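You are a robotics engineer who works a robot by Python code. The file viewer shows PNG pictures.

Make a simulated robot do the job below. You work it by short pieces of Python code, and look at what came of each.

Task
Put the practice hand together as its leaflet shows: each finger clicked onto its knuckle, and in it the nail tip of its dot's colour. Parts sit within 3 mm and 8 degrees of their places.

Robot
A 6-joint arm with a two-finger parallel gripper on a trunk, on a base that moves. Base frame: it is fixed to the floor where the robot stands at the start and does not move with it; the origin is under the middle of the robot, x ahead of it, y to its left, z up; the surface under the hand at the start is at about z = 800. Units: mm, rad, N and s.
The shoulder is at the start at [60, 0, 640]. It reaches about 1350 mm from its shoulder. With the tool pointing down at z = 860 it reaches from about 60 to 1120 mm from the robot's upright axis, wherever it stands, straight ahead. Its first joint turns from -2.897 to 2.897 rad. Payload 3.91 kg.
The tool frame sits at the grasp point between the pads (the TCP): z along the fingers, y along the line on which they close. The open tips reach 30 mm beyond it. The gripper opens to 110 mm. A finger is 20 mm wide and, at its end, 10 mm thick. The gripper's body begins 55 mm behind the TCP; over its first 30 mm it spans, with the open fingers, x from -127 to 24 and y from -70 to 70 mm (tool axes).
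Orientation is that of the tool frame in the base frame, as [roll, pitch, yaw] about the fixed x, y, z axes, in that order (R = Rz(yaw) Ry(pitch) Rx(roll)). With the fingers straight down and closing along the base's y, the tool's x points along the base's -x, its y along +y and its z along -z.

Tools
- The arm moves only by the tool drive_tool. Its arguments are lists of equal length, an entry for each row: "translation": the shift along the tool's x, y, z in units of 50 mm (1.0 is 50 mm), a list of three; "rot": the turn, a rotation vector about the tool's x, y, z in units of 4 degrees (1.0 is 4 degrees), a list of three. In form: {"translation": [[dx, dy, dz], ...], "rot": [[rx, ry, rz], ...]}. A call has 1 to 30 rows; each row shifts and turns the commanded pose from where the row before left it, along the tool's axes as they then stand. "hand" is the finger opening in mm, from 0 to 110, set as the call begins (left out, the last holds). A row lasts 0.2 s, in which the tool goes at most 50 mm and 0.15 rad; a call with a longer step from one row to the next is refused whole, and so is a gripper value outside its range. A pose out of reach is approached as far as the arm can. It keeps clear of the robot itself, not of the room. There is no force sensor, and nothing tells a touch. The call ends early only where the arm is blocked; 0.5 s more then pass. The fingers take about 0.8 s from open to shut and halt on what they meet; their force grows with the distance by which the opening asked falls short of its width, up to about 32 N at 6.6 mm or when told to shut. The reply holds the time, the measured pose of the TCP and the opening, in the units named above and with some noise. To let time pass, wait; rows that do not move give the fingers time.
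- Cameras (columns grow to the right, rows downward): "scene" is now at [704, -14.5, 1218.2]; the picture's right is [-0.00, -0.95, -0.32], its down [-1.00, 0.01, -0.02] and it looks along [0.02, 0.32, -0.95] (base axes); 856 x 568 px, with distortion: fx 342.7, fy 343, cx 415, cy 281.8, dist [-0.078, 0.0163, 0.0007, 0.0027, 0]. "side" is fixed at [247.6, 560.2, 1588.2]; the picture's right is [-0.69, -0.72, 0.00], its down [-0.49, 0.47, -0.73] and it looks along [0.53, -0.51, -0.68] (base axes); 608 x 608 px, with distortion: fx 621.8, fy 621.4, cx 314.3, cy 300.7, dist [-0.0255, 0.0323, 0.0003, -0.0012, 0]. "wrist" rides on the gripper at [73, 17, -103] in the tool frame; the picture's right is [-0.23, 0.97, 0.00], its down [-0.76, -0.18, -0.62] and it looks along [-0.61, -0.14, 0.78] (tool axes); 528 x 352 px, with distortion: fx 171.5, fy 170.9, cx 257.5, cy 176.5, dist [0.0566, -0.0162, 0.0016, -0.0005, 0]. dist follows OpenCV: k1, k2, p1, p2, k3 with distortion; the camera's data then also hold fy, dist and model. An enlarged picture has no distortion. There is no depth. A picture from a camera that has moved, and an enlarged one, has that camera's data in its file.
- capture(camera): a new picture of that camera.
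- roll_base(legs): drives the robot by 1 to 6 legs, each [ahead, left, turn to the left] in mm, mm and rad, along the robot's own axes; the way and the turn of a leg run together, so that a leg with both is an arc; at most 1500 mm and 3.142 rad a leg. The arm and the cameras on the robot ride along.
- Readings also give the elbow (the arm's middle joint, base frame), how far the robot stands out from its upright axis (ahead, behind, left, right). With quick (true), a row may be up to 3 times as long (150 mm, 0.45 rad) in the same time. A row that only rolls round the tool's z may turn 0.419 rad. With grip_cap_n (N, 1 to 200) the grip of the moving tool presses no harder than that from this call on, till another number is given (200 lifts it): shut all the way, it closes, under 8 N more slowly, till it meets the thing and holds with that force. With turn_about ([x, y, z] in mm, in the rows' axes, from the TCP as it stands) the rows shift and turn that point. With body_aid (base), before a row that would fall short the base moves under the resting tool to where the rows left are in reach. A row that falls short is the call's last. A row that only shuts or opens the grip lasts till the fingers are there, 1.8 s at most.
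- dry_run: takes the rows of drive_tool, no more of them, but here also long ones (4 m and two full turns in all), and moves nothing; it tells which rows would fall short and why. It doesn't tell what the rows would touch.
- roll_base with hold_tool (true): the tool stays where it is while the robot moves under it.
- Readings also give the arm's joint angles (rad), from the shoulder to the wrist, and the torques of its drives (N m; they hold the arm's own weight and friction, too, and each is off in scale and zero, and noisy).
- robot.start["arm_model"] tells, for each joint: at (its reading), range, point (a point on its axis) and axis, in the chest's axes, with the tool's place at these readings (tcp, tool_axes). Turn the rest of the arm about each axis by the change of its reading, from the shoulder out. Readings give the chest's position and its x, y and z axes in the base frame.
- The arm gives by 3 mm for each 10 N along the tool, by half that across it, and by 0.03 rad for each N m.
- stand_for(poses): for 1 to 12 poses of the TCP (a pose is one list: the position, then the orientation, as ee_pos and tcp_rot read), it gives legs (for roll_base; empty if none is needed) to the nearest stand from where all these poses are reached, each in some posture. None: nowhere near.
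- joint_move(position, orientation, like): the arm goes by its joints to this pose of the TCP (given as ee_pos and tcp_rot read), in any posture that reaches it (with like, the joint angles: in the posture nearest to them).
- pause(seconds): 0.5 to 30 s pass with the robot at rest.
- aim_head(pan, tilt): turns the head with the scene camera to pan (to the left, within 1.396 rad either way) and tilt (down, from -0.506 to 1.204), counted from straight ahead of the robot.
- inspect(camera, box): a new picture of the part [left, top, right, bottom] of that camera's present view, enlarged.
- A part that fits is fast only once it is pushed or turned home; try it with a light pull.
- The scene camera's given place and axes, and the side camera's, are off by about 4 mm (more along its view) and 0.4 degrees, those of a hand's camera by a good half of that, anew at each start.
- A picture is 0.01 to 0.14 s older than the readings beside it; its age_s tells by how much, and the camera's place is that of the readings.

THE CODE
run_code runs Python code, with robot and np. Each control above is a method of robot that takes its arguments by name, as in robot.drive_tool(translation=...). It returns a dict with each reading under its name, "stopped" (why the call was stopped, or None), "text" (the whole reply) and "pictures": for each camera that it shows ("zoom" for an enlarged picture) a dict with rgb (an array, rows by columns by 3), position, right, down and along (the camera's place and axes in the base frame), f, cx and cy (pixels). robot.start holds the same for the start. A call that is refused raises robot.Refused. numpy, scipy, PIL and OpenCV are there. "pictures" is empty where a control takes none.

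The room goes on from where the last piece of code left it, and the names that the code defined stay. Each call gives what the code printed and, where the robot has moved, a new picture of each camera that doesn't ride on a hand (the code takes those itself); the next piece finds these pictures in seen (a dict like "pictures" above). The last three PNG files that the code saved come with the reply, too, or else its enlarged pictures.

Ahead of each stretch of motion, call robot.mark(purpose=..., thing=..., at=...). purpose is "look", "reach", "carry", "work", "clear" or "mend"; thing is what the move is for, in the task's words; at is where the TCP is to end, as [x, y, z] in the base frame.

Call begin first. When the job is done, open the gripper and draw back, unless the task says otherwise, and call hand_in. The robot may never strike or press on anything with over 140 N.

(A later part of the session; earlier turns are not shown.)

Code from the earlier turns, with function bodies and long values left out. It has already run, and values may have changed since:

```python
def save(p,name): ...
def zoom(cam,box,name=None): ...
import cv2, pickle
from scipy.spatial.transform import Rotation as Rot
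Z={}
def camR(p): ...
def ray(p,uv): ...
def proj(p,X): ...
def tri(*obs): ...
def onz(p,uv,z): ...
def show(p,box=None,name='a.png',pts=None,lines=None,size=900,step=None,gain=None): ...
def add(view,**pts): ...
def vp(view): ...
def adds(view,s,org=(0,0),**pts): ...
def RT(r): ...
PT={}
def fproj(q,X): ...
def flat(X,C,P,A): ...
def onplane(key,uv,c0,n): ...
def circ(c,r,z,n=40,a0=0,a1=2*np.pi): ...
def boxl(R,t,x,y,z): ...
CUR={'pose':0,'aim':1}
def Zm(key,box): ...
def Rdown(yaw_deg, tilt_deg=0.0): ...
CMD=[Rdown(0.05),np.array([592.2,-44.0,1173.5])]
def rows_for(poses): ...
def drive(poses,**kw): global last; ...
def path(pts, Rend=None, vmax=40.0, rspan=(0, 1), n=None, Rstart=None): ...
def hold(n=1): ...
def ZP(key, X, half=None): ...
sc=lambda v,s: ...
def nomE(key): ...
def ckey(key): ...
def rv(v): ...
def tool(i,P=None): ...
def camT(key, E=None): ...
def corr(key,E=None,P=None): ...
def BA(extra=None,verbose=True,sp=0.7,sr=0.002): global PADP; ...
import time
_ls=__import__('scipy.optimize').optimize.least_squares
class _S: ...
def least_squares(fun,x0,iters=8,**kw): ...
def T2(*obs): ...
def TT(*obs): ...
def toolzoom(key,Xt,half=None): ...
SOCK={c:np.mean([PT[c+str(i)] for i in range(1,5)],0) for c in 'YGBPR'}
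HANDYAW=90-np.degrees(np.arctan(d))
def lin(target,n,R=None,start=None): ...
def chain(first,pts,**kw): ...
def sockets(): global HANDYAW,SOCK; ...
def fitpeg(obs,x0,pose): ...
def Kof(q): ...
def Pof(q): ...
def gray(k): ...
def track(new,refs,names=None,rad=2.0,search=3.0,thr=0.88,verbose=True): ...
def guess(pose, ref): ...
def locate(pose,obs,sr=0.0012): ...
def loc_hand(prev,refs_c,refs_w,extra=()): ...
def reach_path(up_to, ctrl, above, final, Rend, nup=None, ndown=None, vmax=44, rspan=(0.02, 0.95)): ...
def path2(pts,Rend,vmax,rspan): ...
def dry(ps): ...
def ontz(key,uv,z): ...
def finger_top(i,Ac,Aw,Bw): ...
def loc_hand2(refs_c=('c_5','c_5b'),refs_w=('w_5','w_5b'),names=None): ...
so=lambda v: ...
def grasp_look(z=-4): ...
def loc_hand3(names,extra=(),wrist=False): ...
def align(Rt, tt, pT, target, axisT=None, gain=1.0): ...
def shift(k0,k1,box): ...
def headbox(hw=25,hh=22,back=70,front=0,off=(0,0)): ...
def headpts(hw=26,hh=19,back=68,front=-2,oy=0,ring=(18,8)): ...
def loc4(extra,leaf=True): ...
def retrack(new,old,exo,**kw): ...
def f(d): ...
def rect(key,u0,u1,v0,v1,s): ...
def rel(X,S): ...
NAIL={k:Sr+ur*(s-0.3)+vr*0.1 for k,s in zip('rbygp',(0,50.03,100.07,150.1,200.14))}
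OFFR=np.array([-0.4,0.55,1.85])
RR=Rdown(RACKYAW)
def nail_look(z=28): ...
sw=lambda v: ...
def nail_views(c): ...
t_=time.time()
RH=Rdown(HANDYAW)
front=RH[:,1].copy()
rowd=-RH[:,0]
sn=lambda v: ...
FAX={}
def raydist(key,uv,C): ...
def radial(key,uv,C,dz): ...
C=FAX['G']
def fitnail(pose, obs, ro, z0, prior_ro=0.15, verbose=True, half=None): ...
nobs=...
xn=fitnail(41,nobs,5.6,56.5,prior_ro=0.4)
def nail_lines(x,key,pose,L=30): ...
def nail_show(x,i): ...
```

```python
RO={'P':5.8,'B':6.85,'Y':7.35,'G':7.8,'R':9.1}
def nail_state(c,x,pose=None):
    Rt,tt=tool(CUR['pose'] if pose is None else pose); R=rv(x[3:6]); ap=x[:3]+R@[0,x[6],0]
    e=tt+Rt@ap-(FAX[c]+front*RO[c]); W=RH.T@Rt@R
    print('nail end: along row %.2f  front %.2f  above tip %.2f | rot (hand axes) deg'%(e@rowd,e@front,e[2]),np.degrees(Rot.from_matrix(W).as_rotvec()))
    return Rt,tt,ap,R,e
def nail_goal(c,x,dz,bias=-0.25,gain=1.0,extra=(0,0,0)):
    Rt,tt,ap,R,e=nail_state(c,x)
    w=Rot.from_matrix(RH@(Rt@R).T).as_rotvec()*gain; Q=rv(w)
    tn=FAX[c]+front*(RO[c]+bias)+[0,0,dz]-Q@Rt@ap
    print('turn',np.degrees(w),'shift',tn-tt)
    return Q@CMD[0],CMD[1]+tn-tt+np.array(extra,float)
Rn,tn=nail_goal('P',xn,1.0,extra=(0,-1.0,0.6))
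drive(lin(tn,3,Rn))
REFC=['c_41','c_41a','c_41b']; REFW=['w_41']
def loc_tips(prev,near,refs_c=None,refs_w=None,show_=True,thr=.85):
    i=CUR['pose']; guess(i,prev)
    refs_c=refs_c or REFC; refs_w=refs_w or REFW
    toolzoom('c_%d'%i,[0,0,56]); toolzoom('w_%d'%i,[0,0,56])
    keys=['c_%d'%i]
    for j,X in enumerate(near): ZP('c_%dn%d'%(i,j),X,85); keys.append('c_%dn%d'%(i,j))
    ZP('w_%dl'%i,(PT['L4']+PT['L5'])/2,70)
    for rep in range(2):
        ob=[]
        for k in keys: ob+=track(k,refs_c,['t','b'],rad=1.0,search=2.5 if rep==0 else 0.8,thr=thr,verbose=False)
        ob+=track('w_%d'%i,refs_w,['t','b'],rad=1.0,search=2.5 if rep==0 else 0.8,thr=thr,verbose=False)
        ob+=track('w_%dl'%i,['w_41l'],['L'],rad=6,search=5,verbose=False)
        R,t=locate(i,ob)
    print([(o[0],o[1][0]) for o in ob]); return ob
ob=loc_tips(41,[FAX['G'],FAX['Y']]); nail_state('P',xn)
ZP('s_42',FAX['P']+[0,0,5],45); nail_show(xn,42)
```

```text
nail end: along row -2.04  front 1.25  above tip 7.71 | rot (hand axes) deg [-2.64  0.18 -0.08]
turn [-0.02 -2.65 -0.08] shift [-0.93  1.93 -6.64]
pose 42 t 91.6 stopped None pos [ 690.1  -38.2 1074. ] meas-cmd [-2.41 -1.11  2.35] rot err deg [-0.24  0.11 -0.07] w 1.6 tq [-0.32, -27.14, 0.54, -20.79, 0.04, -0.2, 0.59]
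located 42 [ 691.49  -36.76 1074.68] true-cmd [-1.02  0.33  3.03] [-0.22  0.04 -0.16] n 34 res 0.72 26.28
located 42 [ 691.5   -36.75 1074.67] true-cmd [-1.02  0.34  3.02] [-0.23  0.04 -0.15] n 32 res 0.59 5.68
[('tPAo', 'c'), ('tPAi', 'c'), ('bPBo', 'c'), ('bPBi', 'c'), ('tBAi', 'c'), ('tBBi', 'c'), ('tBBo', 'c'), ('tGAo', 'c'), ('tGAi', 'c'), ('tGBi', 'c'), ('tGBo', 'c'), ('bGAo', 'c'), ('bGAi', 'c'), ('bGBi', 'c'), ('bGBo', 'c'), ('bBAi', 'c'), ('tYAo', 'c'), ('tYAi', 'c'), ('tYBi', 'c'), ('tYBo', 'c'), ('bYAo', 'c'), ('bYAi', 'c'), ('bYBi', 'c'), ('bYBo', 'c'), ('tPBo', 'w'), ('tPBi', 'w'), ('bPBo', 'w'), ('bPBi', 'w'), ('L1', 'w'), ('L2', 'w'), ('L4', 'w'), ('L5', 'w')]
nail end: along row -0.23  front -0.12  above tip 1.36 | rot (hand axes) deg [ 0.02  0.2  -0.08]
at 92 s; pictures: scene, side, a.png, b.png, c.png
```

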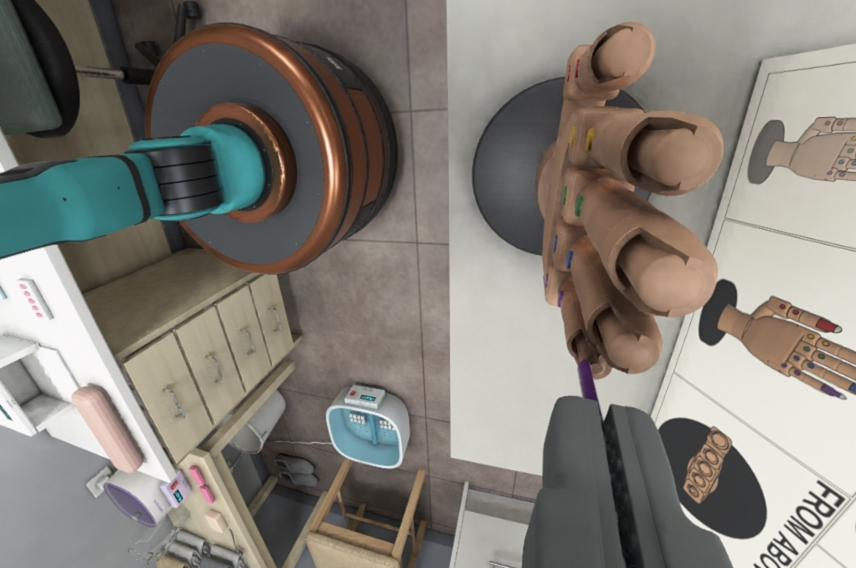

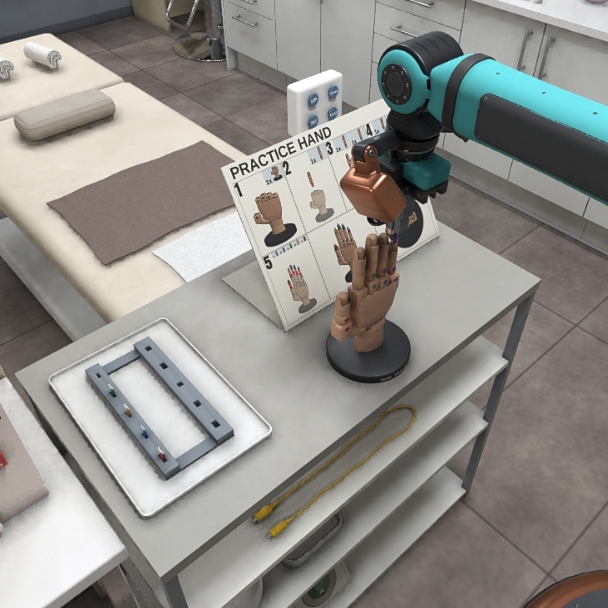

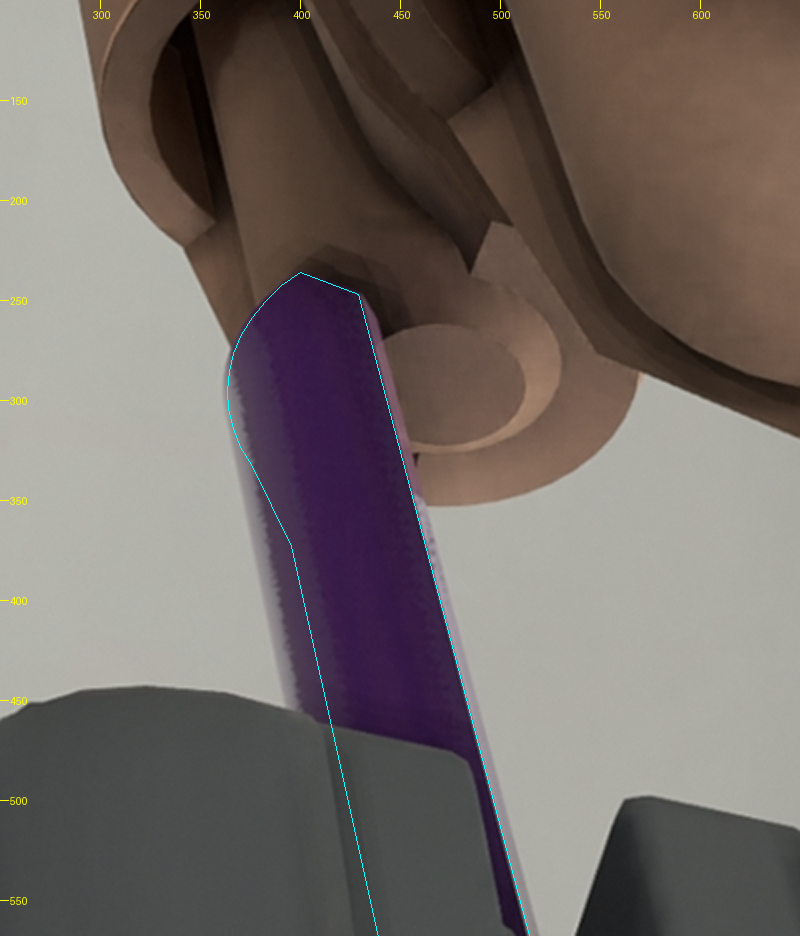

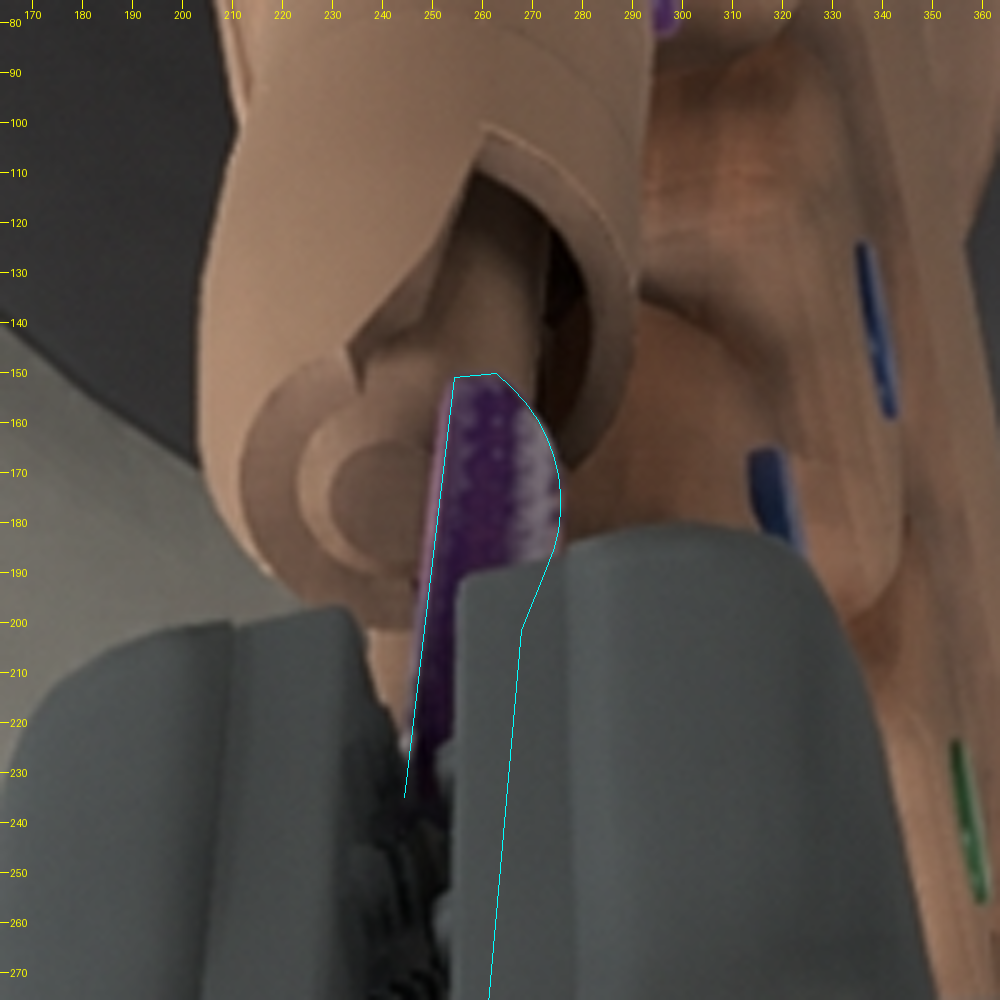

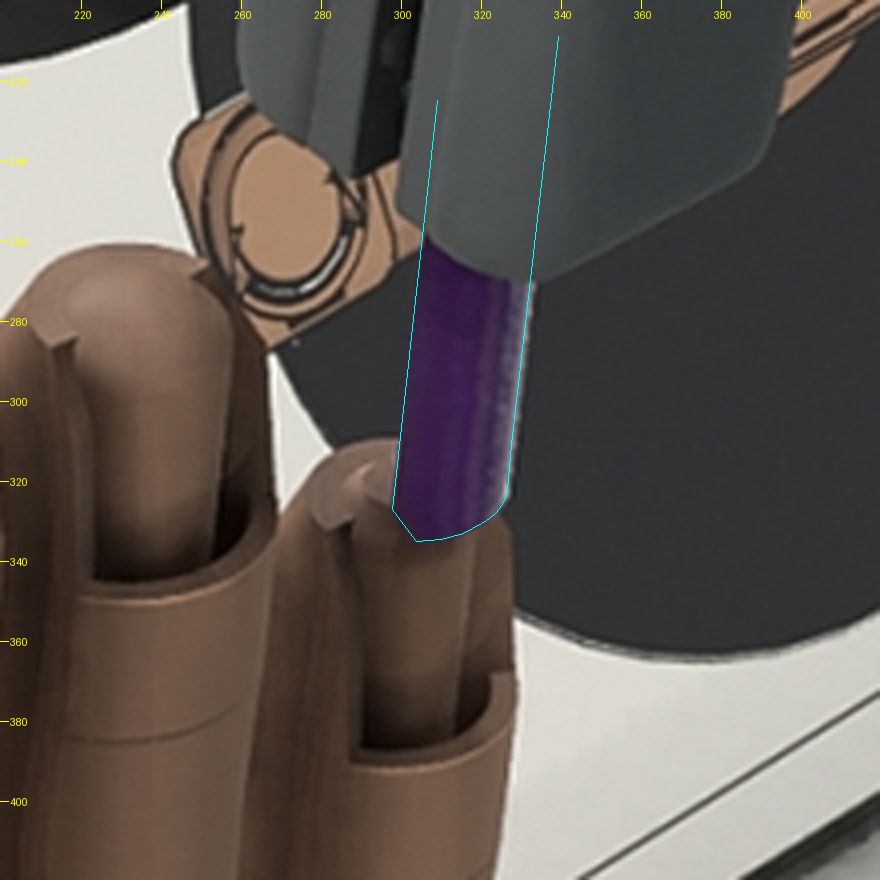

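```python
robot.mark(purpose='work',thing='purple nail tip',at=[691.5,-36.7,1050])
b=CMD[1].copy()
drive([(CMD[0],b+[.05,0.05,z]) for z in (-2,-5.5,-9,-11.5,-12.8)])
ob=loc_tips(42,[FAX['G'],FAX['Y']]); nail_state('P',xn)
ZP('s_43',FAX['P']+[0,0,5],45); nail_show(xn,43)
```

```text
pose 43 t 92.8 stopped None pos [ 691.2  -38.6 1062.4] meas-cmd [-1.36 -1.56  3.55] rot err deg [-0.24  0.11 -0.07] w 1.6 tq [0.7, -27.52, 1.12, -21.27, 0.08, -0.29, 0.45]
located 43 [ 691.62  -36.74 1062.42] true-cmd [-0.94  0.3   3.57] [-0.27  0.03 -0.13] n 27 res 0.93 31.11
located 43 [ 691.62  -36.73 1062.41] true-cmd [-0.94  0.31  3.56] [-0.27  0.04 -0.12] n 25 res 0.74 3.16
[('tPAi', 'c'), ('tBAi', 'c'), ('tBBi', 'c'), ('bBAi', 'c'), ('tBAi', 'c'), ('tGAo', 'c'), ('tGAi', 'c'), ('tGBi', 'c'), ('tGBo', 'c'), ('bGBi', 'c'), ('bGBo', 'c'), ('tYAo', 'c'), ('tYAi', 'c'), ('tYBi', 'c'), ('tYBo', 'c'), ('bYAo', 'c'), ('bYAi', 'c'), ('bYBi', 'c'), ('tPBo', 'w'), ('tPBi', 'w'), ('bPBo', 'w'), ('bPBi', 'w'), ('L2', 'w'), ('L4', 'w'), ('L5', 'w')]
nail end: along row -0.23  front -0.25  above tip -10.90 | rot (hand axes) deg [ 0.02  0.24 -0.11]
at 93 s; pictures: scene, side, a.png, b.png, c.png
```

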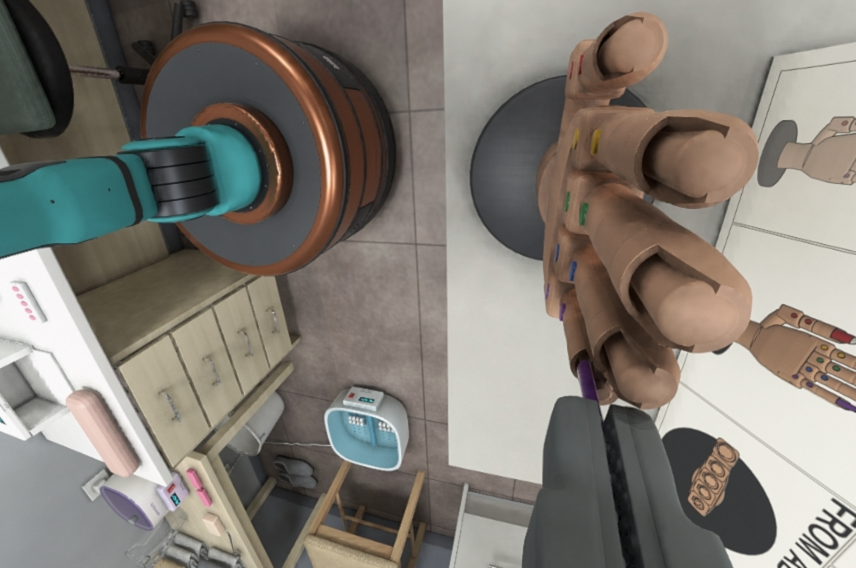

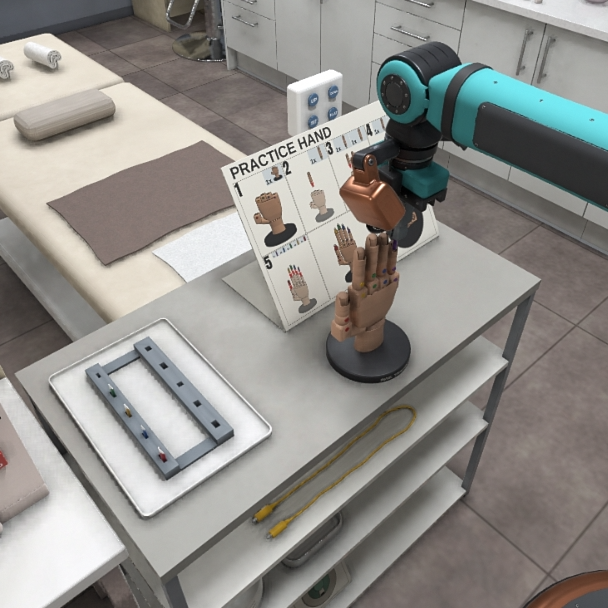

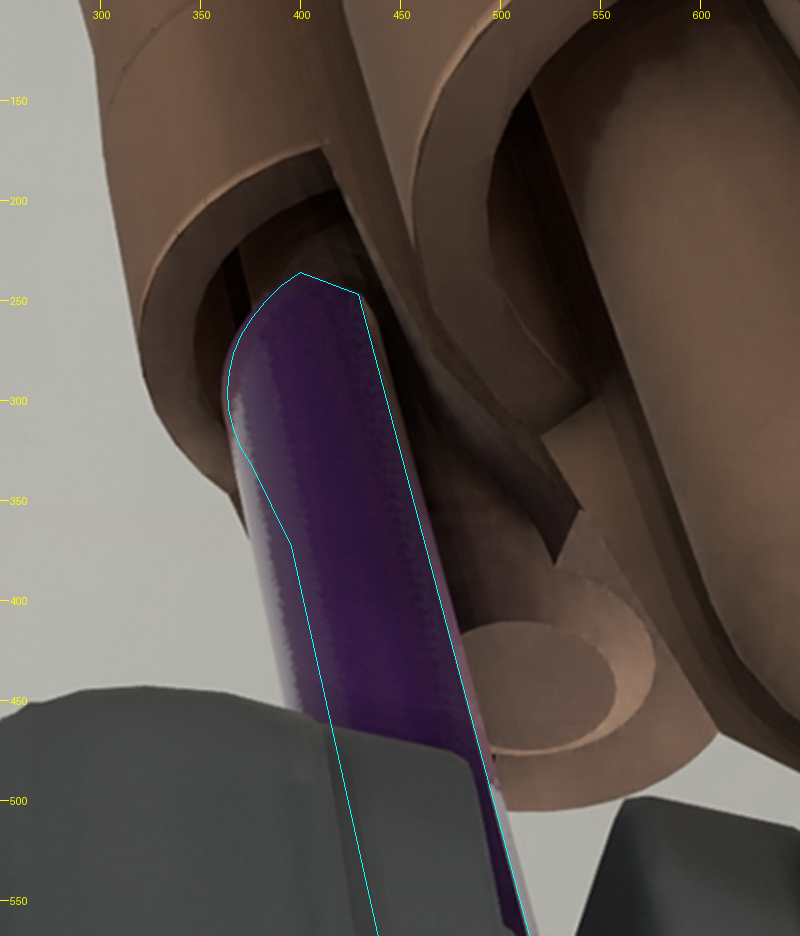

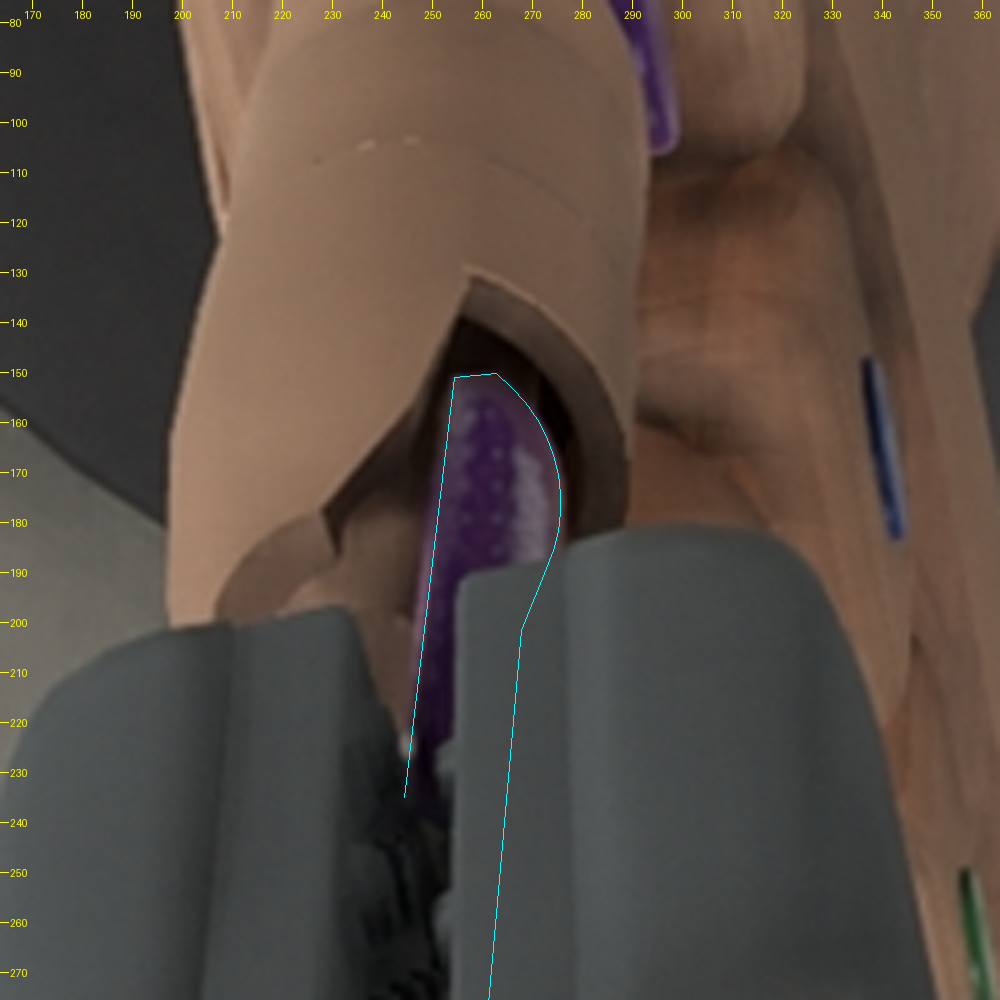

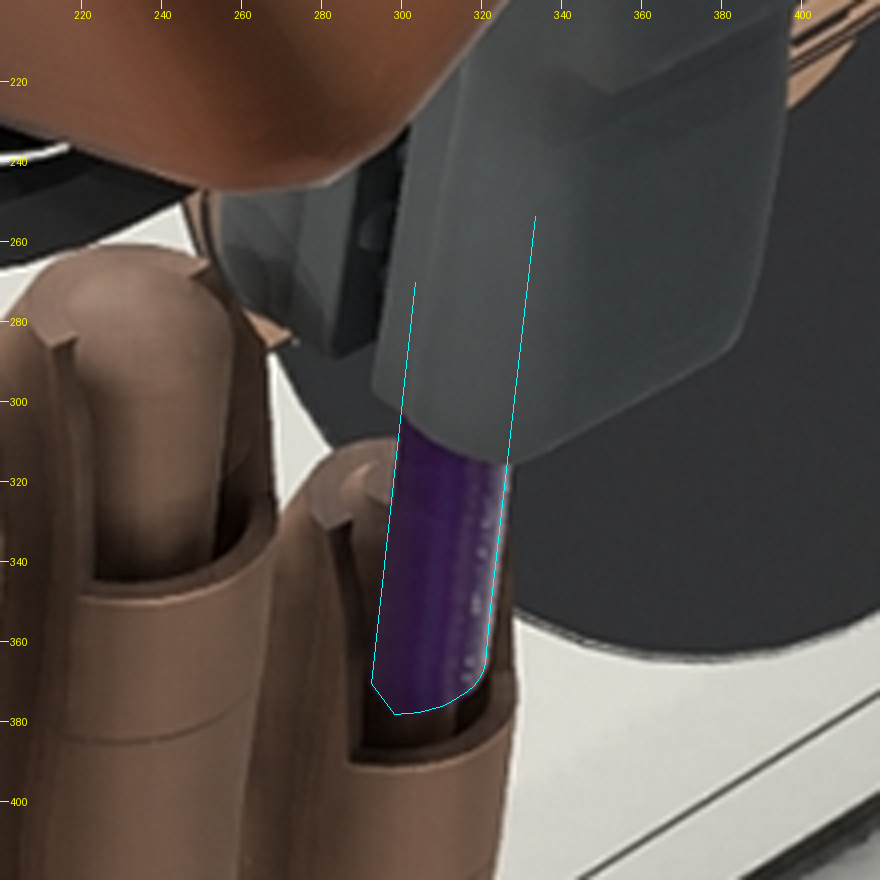

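```python
b=CMD[1].copy()
drive([(CMD[0],b+[0,0,z]) for z in (-1.5,-4,-7,-10,-12.5,-14.5)])
def settle_guess(i,prev):
    guess(i,prev)
ob=loc_tips(43,[FAX['G'],FAX['Y']],thr=.8); nail_state('P',xn)
ZP('s_44',FAX['P']+[0,0,5],45); nail_show(xn,44)
```

```text
pose 44 t 94.3 stopped None pos [ 692.   -36.7 1050.7] meas-cmd [-0.56  0.34  6.35] rot err deg [-0.32 -0.23 -0.13] w 1.6 tq [0.14, -22.08, 0.66, -17.78, 0.13, -0.12, 0.48]
located 44 [ 691.42  -36.83 1050.27] true-cmd [-1.15  0.21  5.92] [-0.25 -0.14 -0.12] n 18 res 1.87 34.97
located 44 [ 691.35  -36.79 1050.4 ] true-cmd [-1.22  0.25  6.05] [-0.29 -0.12 -0.15] n 15 res 1.55 6.24
[('bGBo', 'c'), ('bBAi', 'c'), ('tBAi', 'c'), ('tGAi', 'c'), ('tGBi', 'c'), ('tGBo', 'c'), ('tYAo', 'c'), ('tYAi', 'c'), ('tYBi', 'c'), ('bYAi', 'c'), ('bPBo', 'w'), ('tPc', 'w'), ('L2', 'w'), ('L4', 'w'), ('L5', 'w')]
nail end: along row -0.32  front -0.13  above tip -22.91 | rot (hand axes) deg [ 0.18  0.24 -0.09]
at 94 s; pictures: scene, side, a.png, b.png, c.png
```

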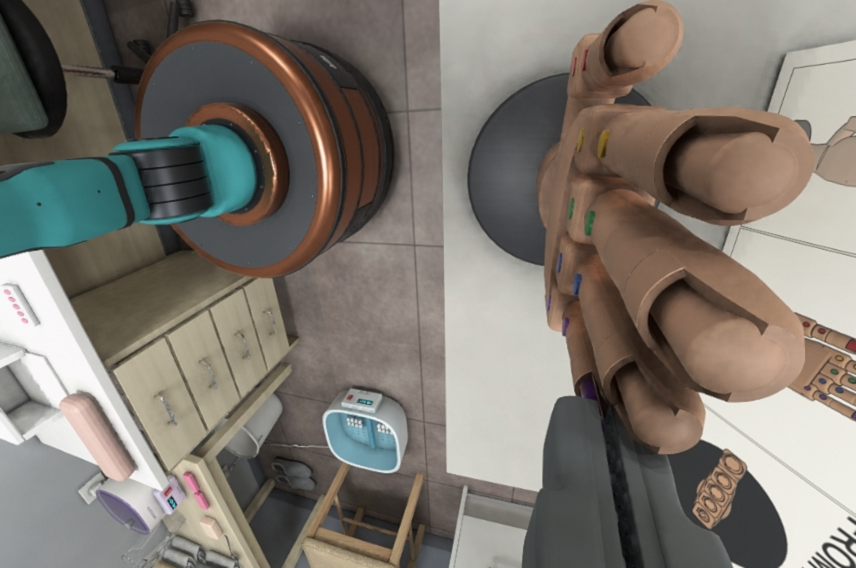

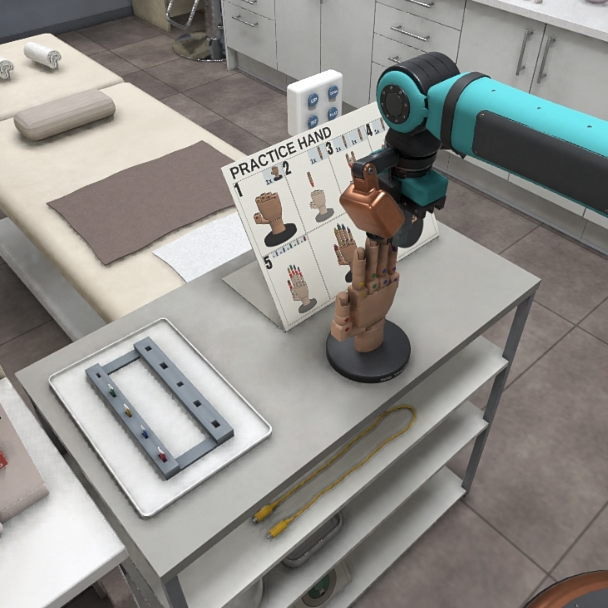

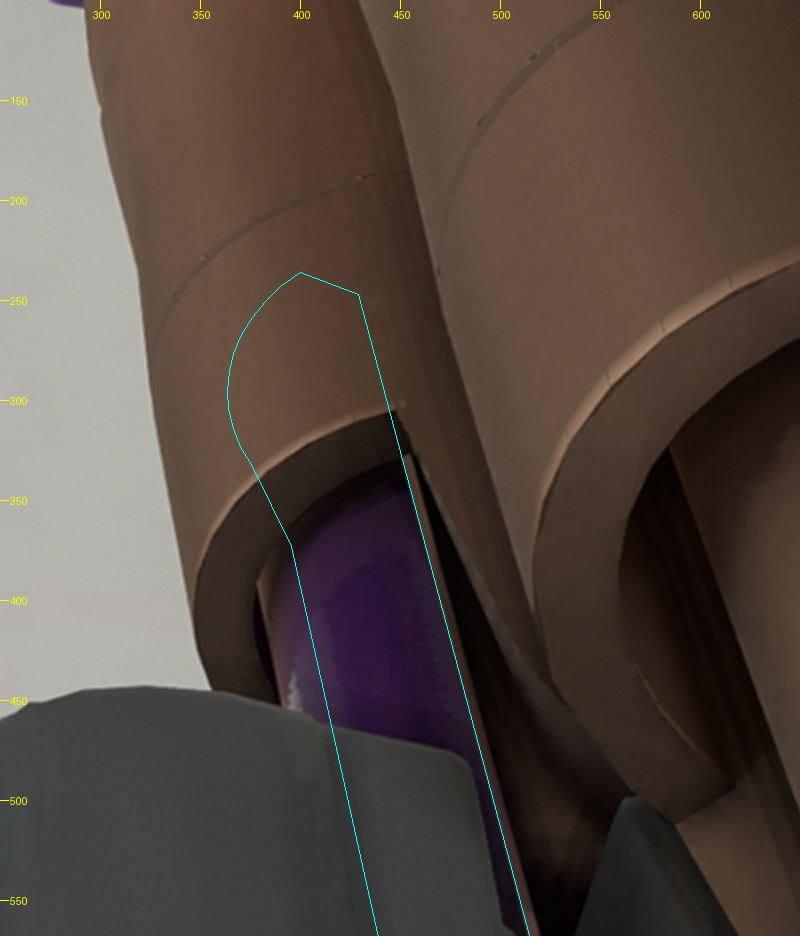

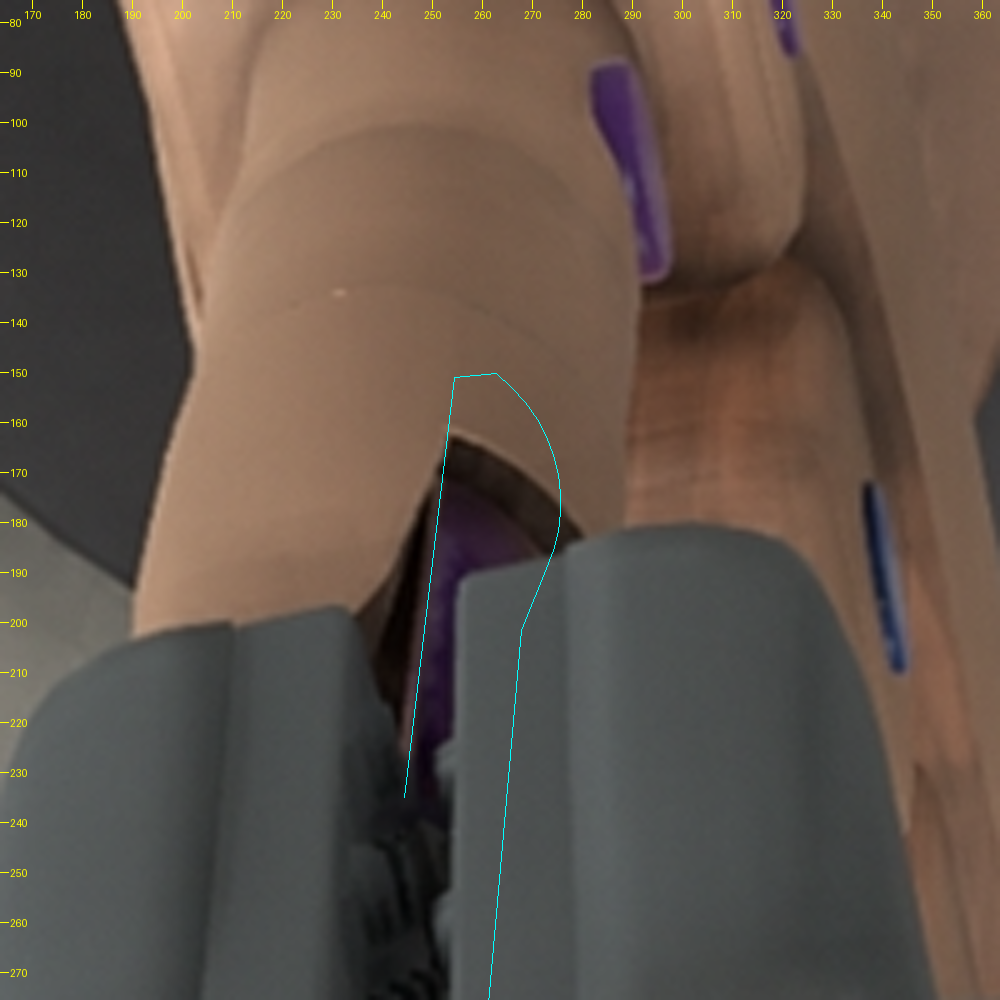

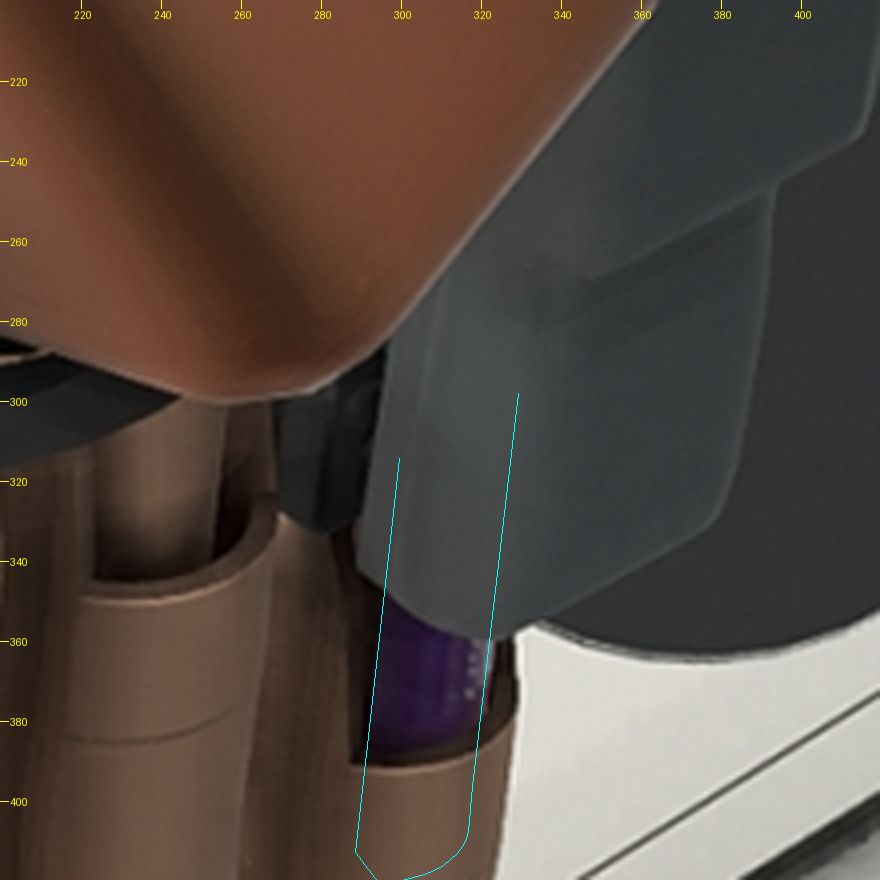

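```python
def rimshift(k0,k1,box=(340,280,470,400)):
    l,t,r,b=box; m=40; C=cv2.matchTemplate(gray(k1)[t-m:b+m,l-m:r+m],gray(k0)[t:b,l:r],cv2.TM_CCOEFF_NORMED); j,i=np.unravel_index(C.argmax(),C.shape)
    return (i-m,j-m,round(float(C[j,i]),2))
b=CMD[1].copy()
drive([(CMD[0],b+[0,0,z]) for z in (-1.2,-2.2)])
toolzoom('c_45',[0,0,56]); print('rim shift px (11 px per mm down)',rimshift('c_44','c_45',(480,200,650,400)))
b=CMD[1].copy()
drive([(CMD[0],b+[0,0,z*6.6]) for z in (.5,.85,1)])
toolzoom('c_46',[0,0,56]); print('rim shift px',rimshift('c_44','c_46',(480,200,650,400)))
ZP('s_46',FAX['P']+[0,0,5],45); print('side finger',shift('s_44','s_46',(280,380,335,420)),'gripper',shift('s_44','s_46',(340,300,400,350)))
show(Z['c_46'],(250,100,650,568),'a.png',size=936)
```

```text
pose 45 t 94.8 stopped None pos [ 692.1  -36.7 1050.6] meas-cmd [-0.46  0.34  8.45] rot err deg [-0.32 -0.23 -0.13] w 1.6 tq [-0.01, -20.41, 0.46, -13.75, 0.13, -0.02, 0.53]
rim shift px (11 px per mm down) (np.int64(-2), np.int64(0), 1.0)
pose 46 t 96.2 stopped None pos [ 691.9  -38.1 1051.6] meas-cmd [-0.66 -1.06  2.85] rot err deg [-0.19 -0.01 -0.07] w 1.6 tq [-0.64, -26.8, 0.83, -21.5, 0.08, -0.22, 0.46]
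rim shift px (np.int64(-11), np.int64(-24), 0.99)
side finger [-0.14 -0.27  1.  ] gripper [ 0.2  -4.88  0.99]
at 96 s; pictures: scene, side, a.png
```

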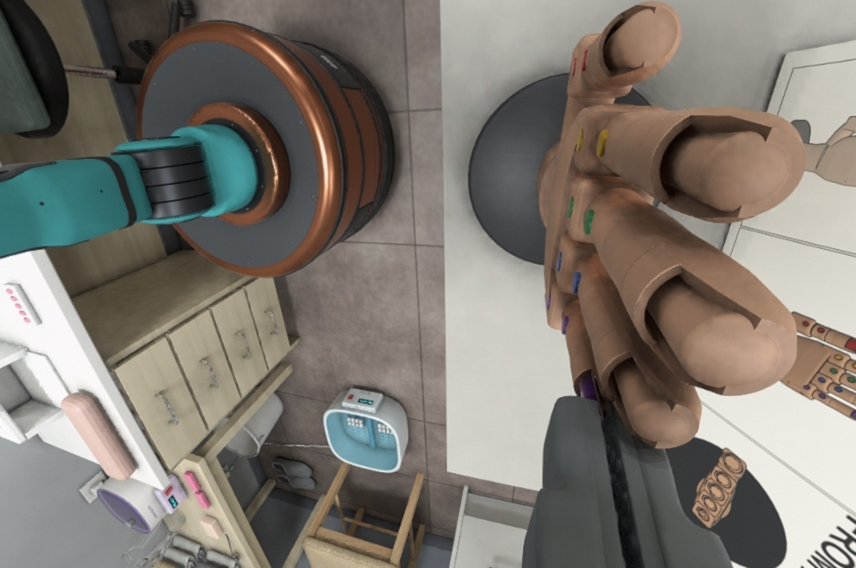

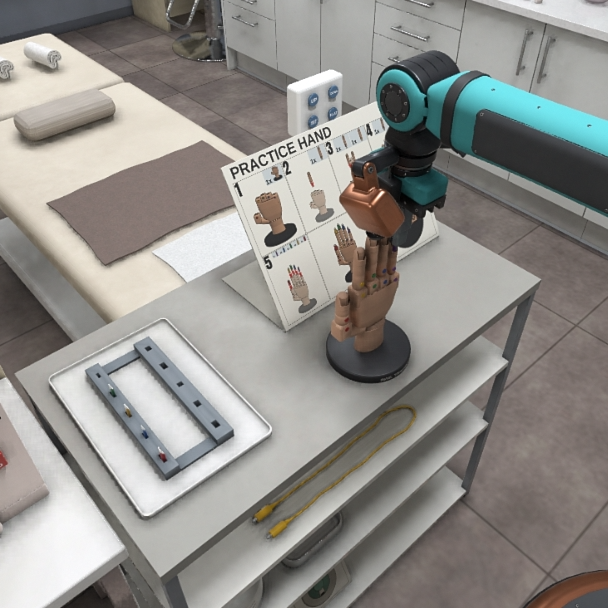

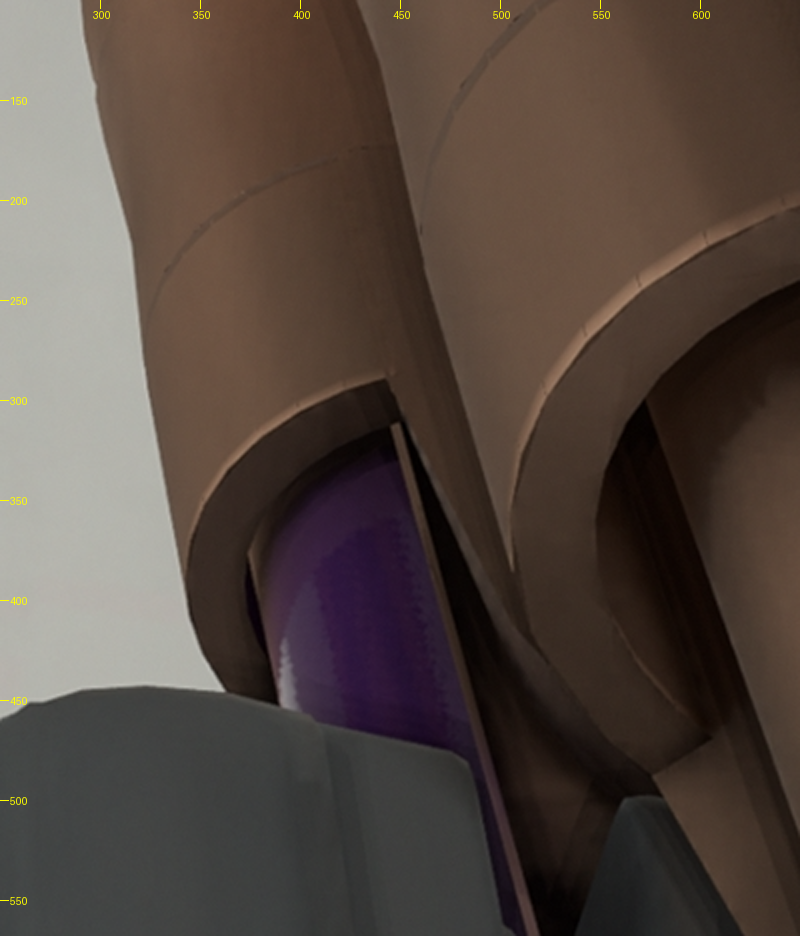

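```python
b=CMD[1].copy()
drive([(CMD[0],b+[0,0,z]) for z in (-2,-4.5,-7,-9.3,-9.3)])
toolzoom('c_47',[0,0,56]); print('rim shift px',rimshift('c_44','c_47',(480,200,650,400)))
ZP('s_47',FAX['P']+[0,0,5],45); print('side finger',shift('s_44','s_47',(280,380,335,420)),'gripper',shift('s_44','s_47',(340,300,400,350)))
show(Z['c_47'],(250,100,650,568),'a.png',size=936)
```

```text
pose 47 t 97.3 stopped None pos [ 691.3  -38.5 1050.2] meas-cmd [-1.26 -1.46 10.75] rot err deg [-0.26 -0.18 -0.13] w 1.6 tq [-0.38, -17.14, 0.78, -11.59, -0.02, -0.17, 0.5]
rim shift px (np.int64(3), np.int64(0), 1.0)
side finger [0.1  0.12 1.  ] gripper [ 0.53 -0.31  0.99]
at 97 s; pictures: scene, side, a.png
```

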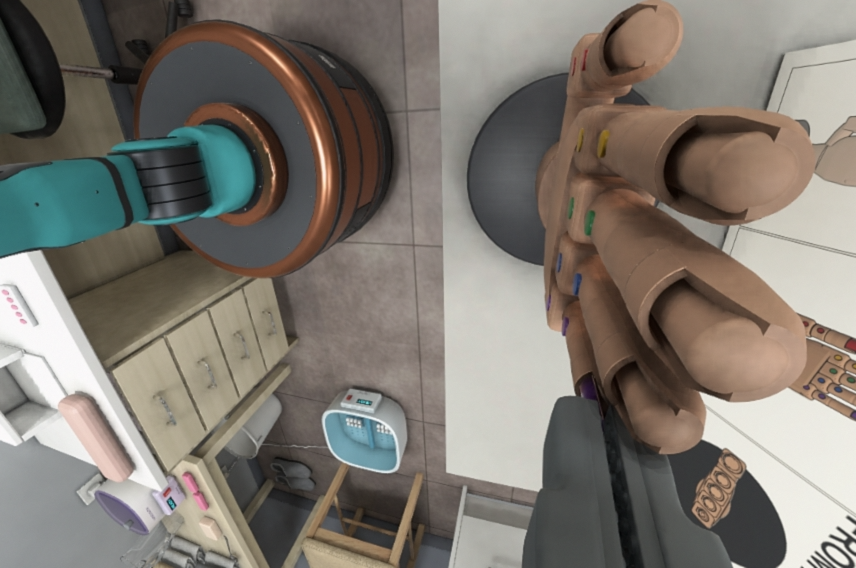

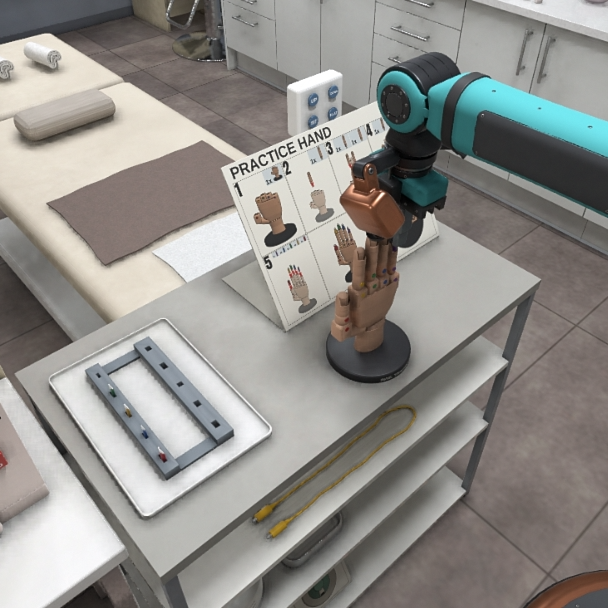

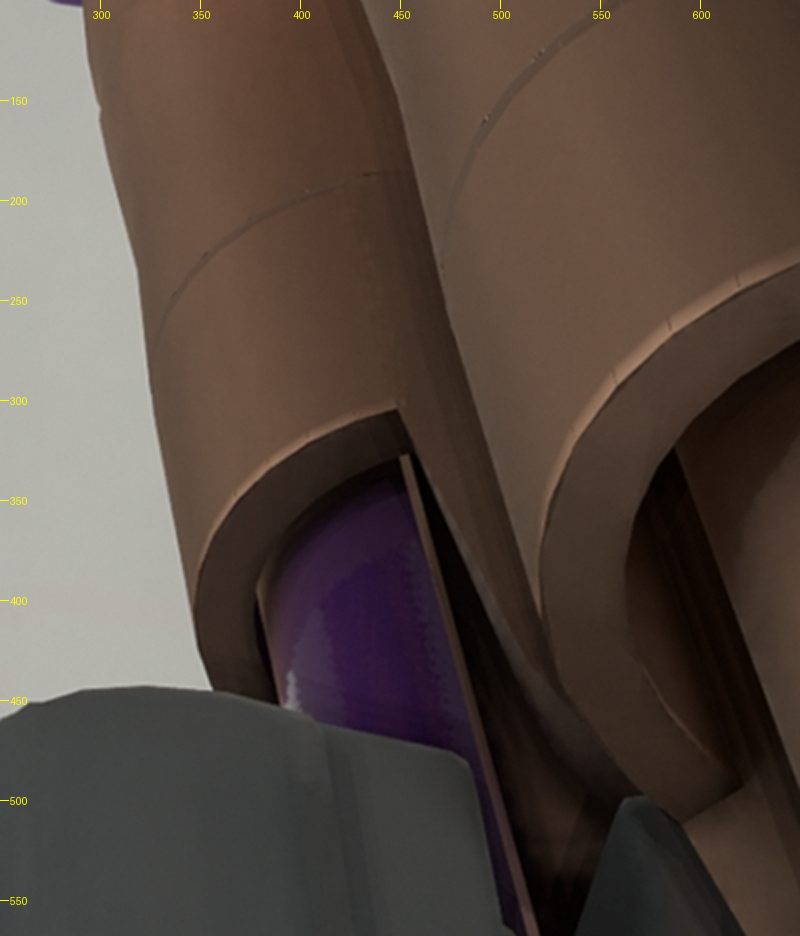

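```python
b=CMD[1].copy()
drive([(CMD[0],b+[0,0,z]) for z in (4.5,7.5,8.5,8.9)])
toolzoom('c_48',[0,0,56]); print('rim shift px',rimshift('c_44','c_48',(480,200,650,400)))
ZP('s_48',FAX['P']+[0,0,5],45); print('side finger',shift('s_44','s_48',(280,380,335,420)),'gripper',shift('s_44','s_48',(340,300,400,350)))
show(Z['c_48'],(250,100,650,568),'a.png',size=936)
```

```text
pose 48 t 98.4 stopped None pos [ 691.7  -38.  1050.9] meas-cmd [-0.86 -0.96  2.55] rot err deg [-0.24 -0.01 -0.13] w 1.6 tq [-0.43, -27.22, 0.4, -21.43, 0.04, -0.18, 0.58]
rim shift px (np.int64(-11), np.int64(-13), 0.99)
side finger [-0.14 -0.35  1.  ] gripper [-0.57 -2.62  0.99]
at 98 s; pictures: scene, side, a.png
```

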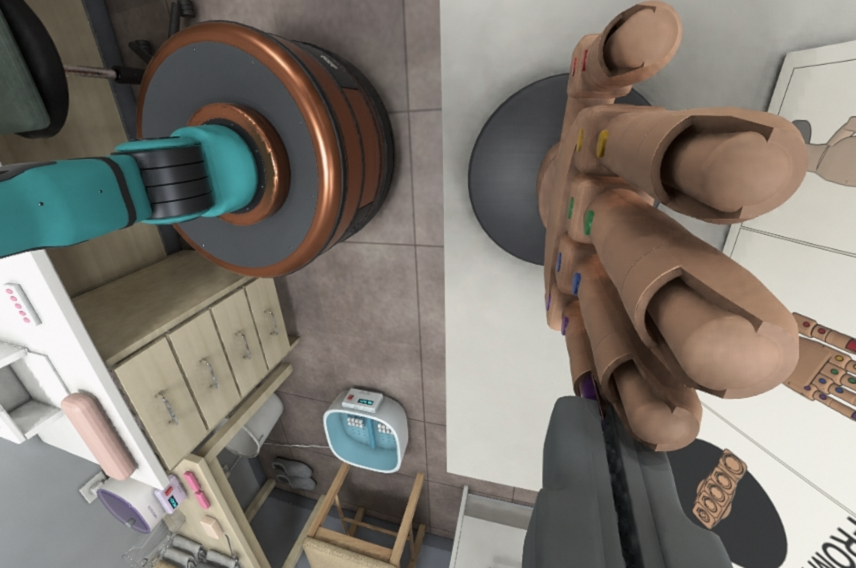

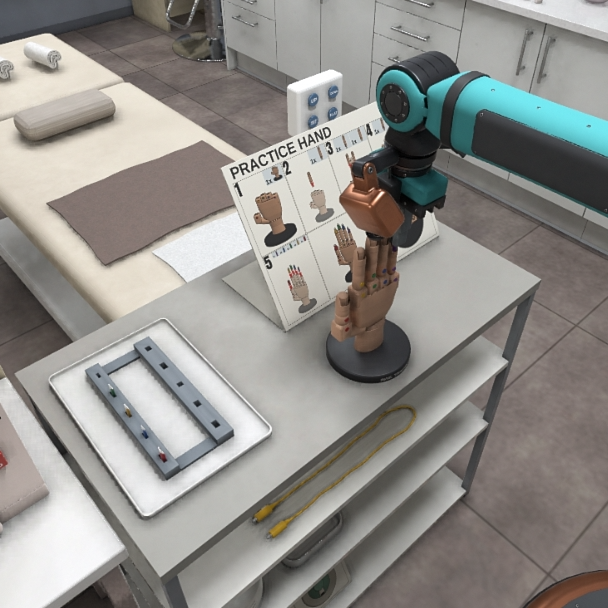

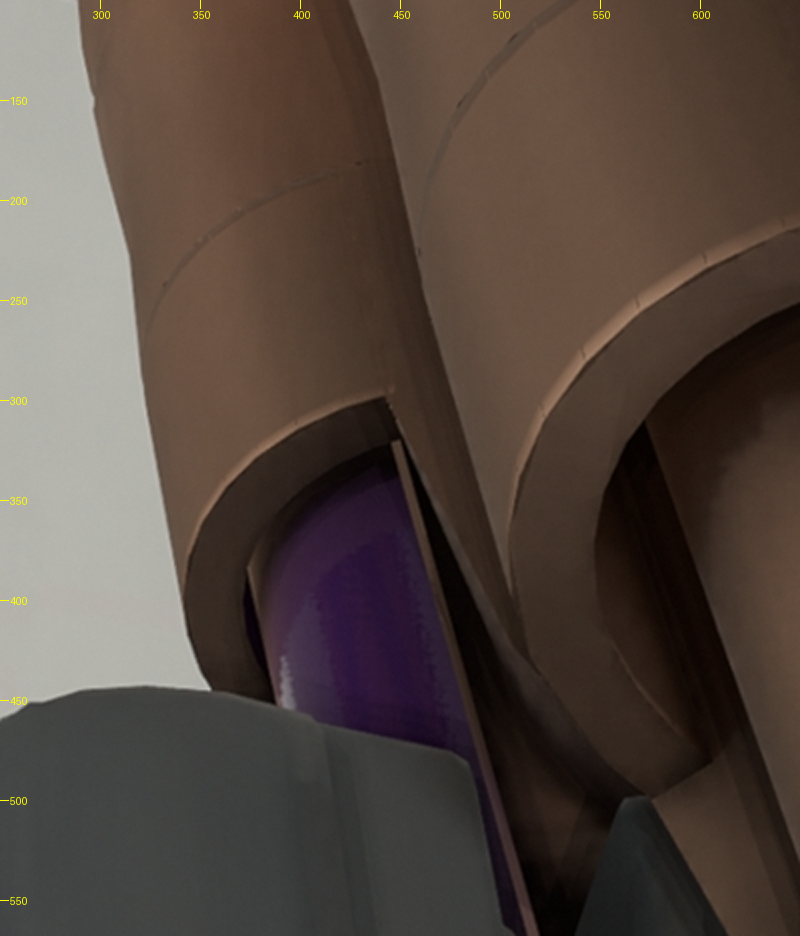

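```python
b=CMD[1].copy()
drive([(CMD[0],b+[0,0,z]) for z in (-1.5,-2.6)])
toolzoom('c_49',[0,0,56]); print('rim shift px',rimshift('c_44','c_49',(480,200,650,400)))
robot.mark(purpose='clear',thing='purple nail tip',at=[692,-38,1095])
drive(hold(1),hand=20)
toolzoom('c_50',[0,0,28]); show(Z['c_50'],None,'c.png',size=1284)
def to_nail(k,clear_z,label):
    fin=NAIL[k]+[0,0,30-11.3]-OFFR
    b=CMD[1].copy(); h=clear_z-b[2]; n=max(2,int(np.ceil(h/18)))
    up=[(CMD[0],b+[0,0,h*(j/n)**1.4]) for j in range(1,n+1)]
    keep=[CMD[0].copy(),CMD[1].copy()]; CMD[0],CMD[1]=up[-1]
    try: mid=path2([b*[1,1,0]+[0,25,clear_z+60],fin*[1,1,0]+[-5,-15,1080],fin+[0,0,35]],RR,46,(0.12,0.95))
    finally: CMD[0],CMD[1]=keep
    ps=up+mid+[(RR,fin+[0,0,z]) for z in (18,7,1.5,0)]
    print(np.array([p[1] for p in ps]).round(0)); dry(ps)
    robot.mark(purpose='reach',thing=label,at=fin.round().tolist())
    drive(ps); nail_look()
OFFR=np.array([-0.3,0.1,1.7])
to_nail('b',1094,'blue nail tip')
```

```text
pose 49 t 99.1 stopped None pos [ 691.3  -37.8 1048.9] meas-cmd [-1.26 -0.76  3.15] rot err deg [-0.24 -0.01 -0.13] w 1.6 tq [0.14, -26.62, 1.26, -20.07, 0.01, -0.34, 0.54]
rim shift px (np.int64(-8), np.int64(-3), 1.0)
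pose 50 t 99.7 stopped None pos [ 691.2  -37.  1048.5] meas-cmd [-1.36  0.04  2.75] rot err deg [-0.24 -0.01 -0.13] w 19.5 tq [-0.12, -27.34, 0.78, -21.06, 0.12, -0.13, 0.5]
[[ 693.  -37. 1056.]
 [ 693.  -37. 1073.]
 [ 693.  -37. 1094.]
 [ 696.  -15. 1110.]
 [ 704.   15. 1114.]
 [ 712.   49. 1113.]
 [ 722.   86. 1109.]
 [ 732.  125. 1100.]
 [ 743.  164. 1089.]
 [ 753.  204. 1074.]
 [ 764.  242. 1056.]
 [ 773.  277. 1034.]
 [ 782.  309. 1010.]
 [ 789.  335.  983.]
 [ 795.  354.  954.]
 [ 798.  366.  925.]
 [ 800.  371.  897.]
 [ 800.  371.  880.]
 [ 800.  371.  869.]
 [ 800.  371.  864.]
 [ 800.  371.  862.]]
21 every row is in reach
pose 51 t 104.7 stopped None pos [798.5 371.  865.5] meas-cmd [-1.22 -0.03  3.1 ] rot err deg [-0.03  0.    0.13] w 19.5 tq [0.22, -46.72, 0.17, -21.1, -0.04, -0.19, 0.53]
at 105 s; pictures: scene, side, c.png, a.png, b.png
```

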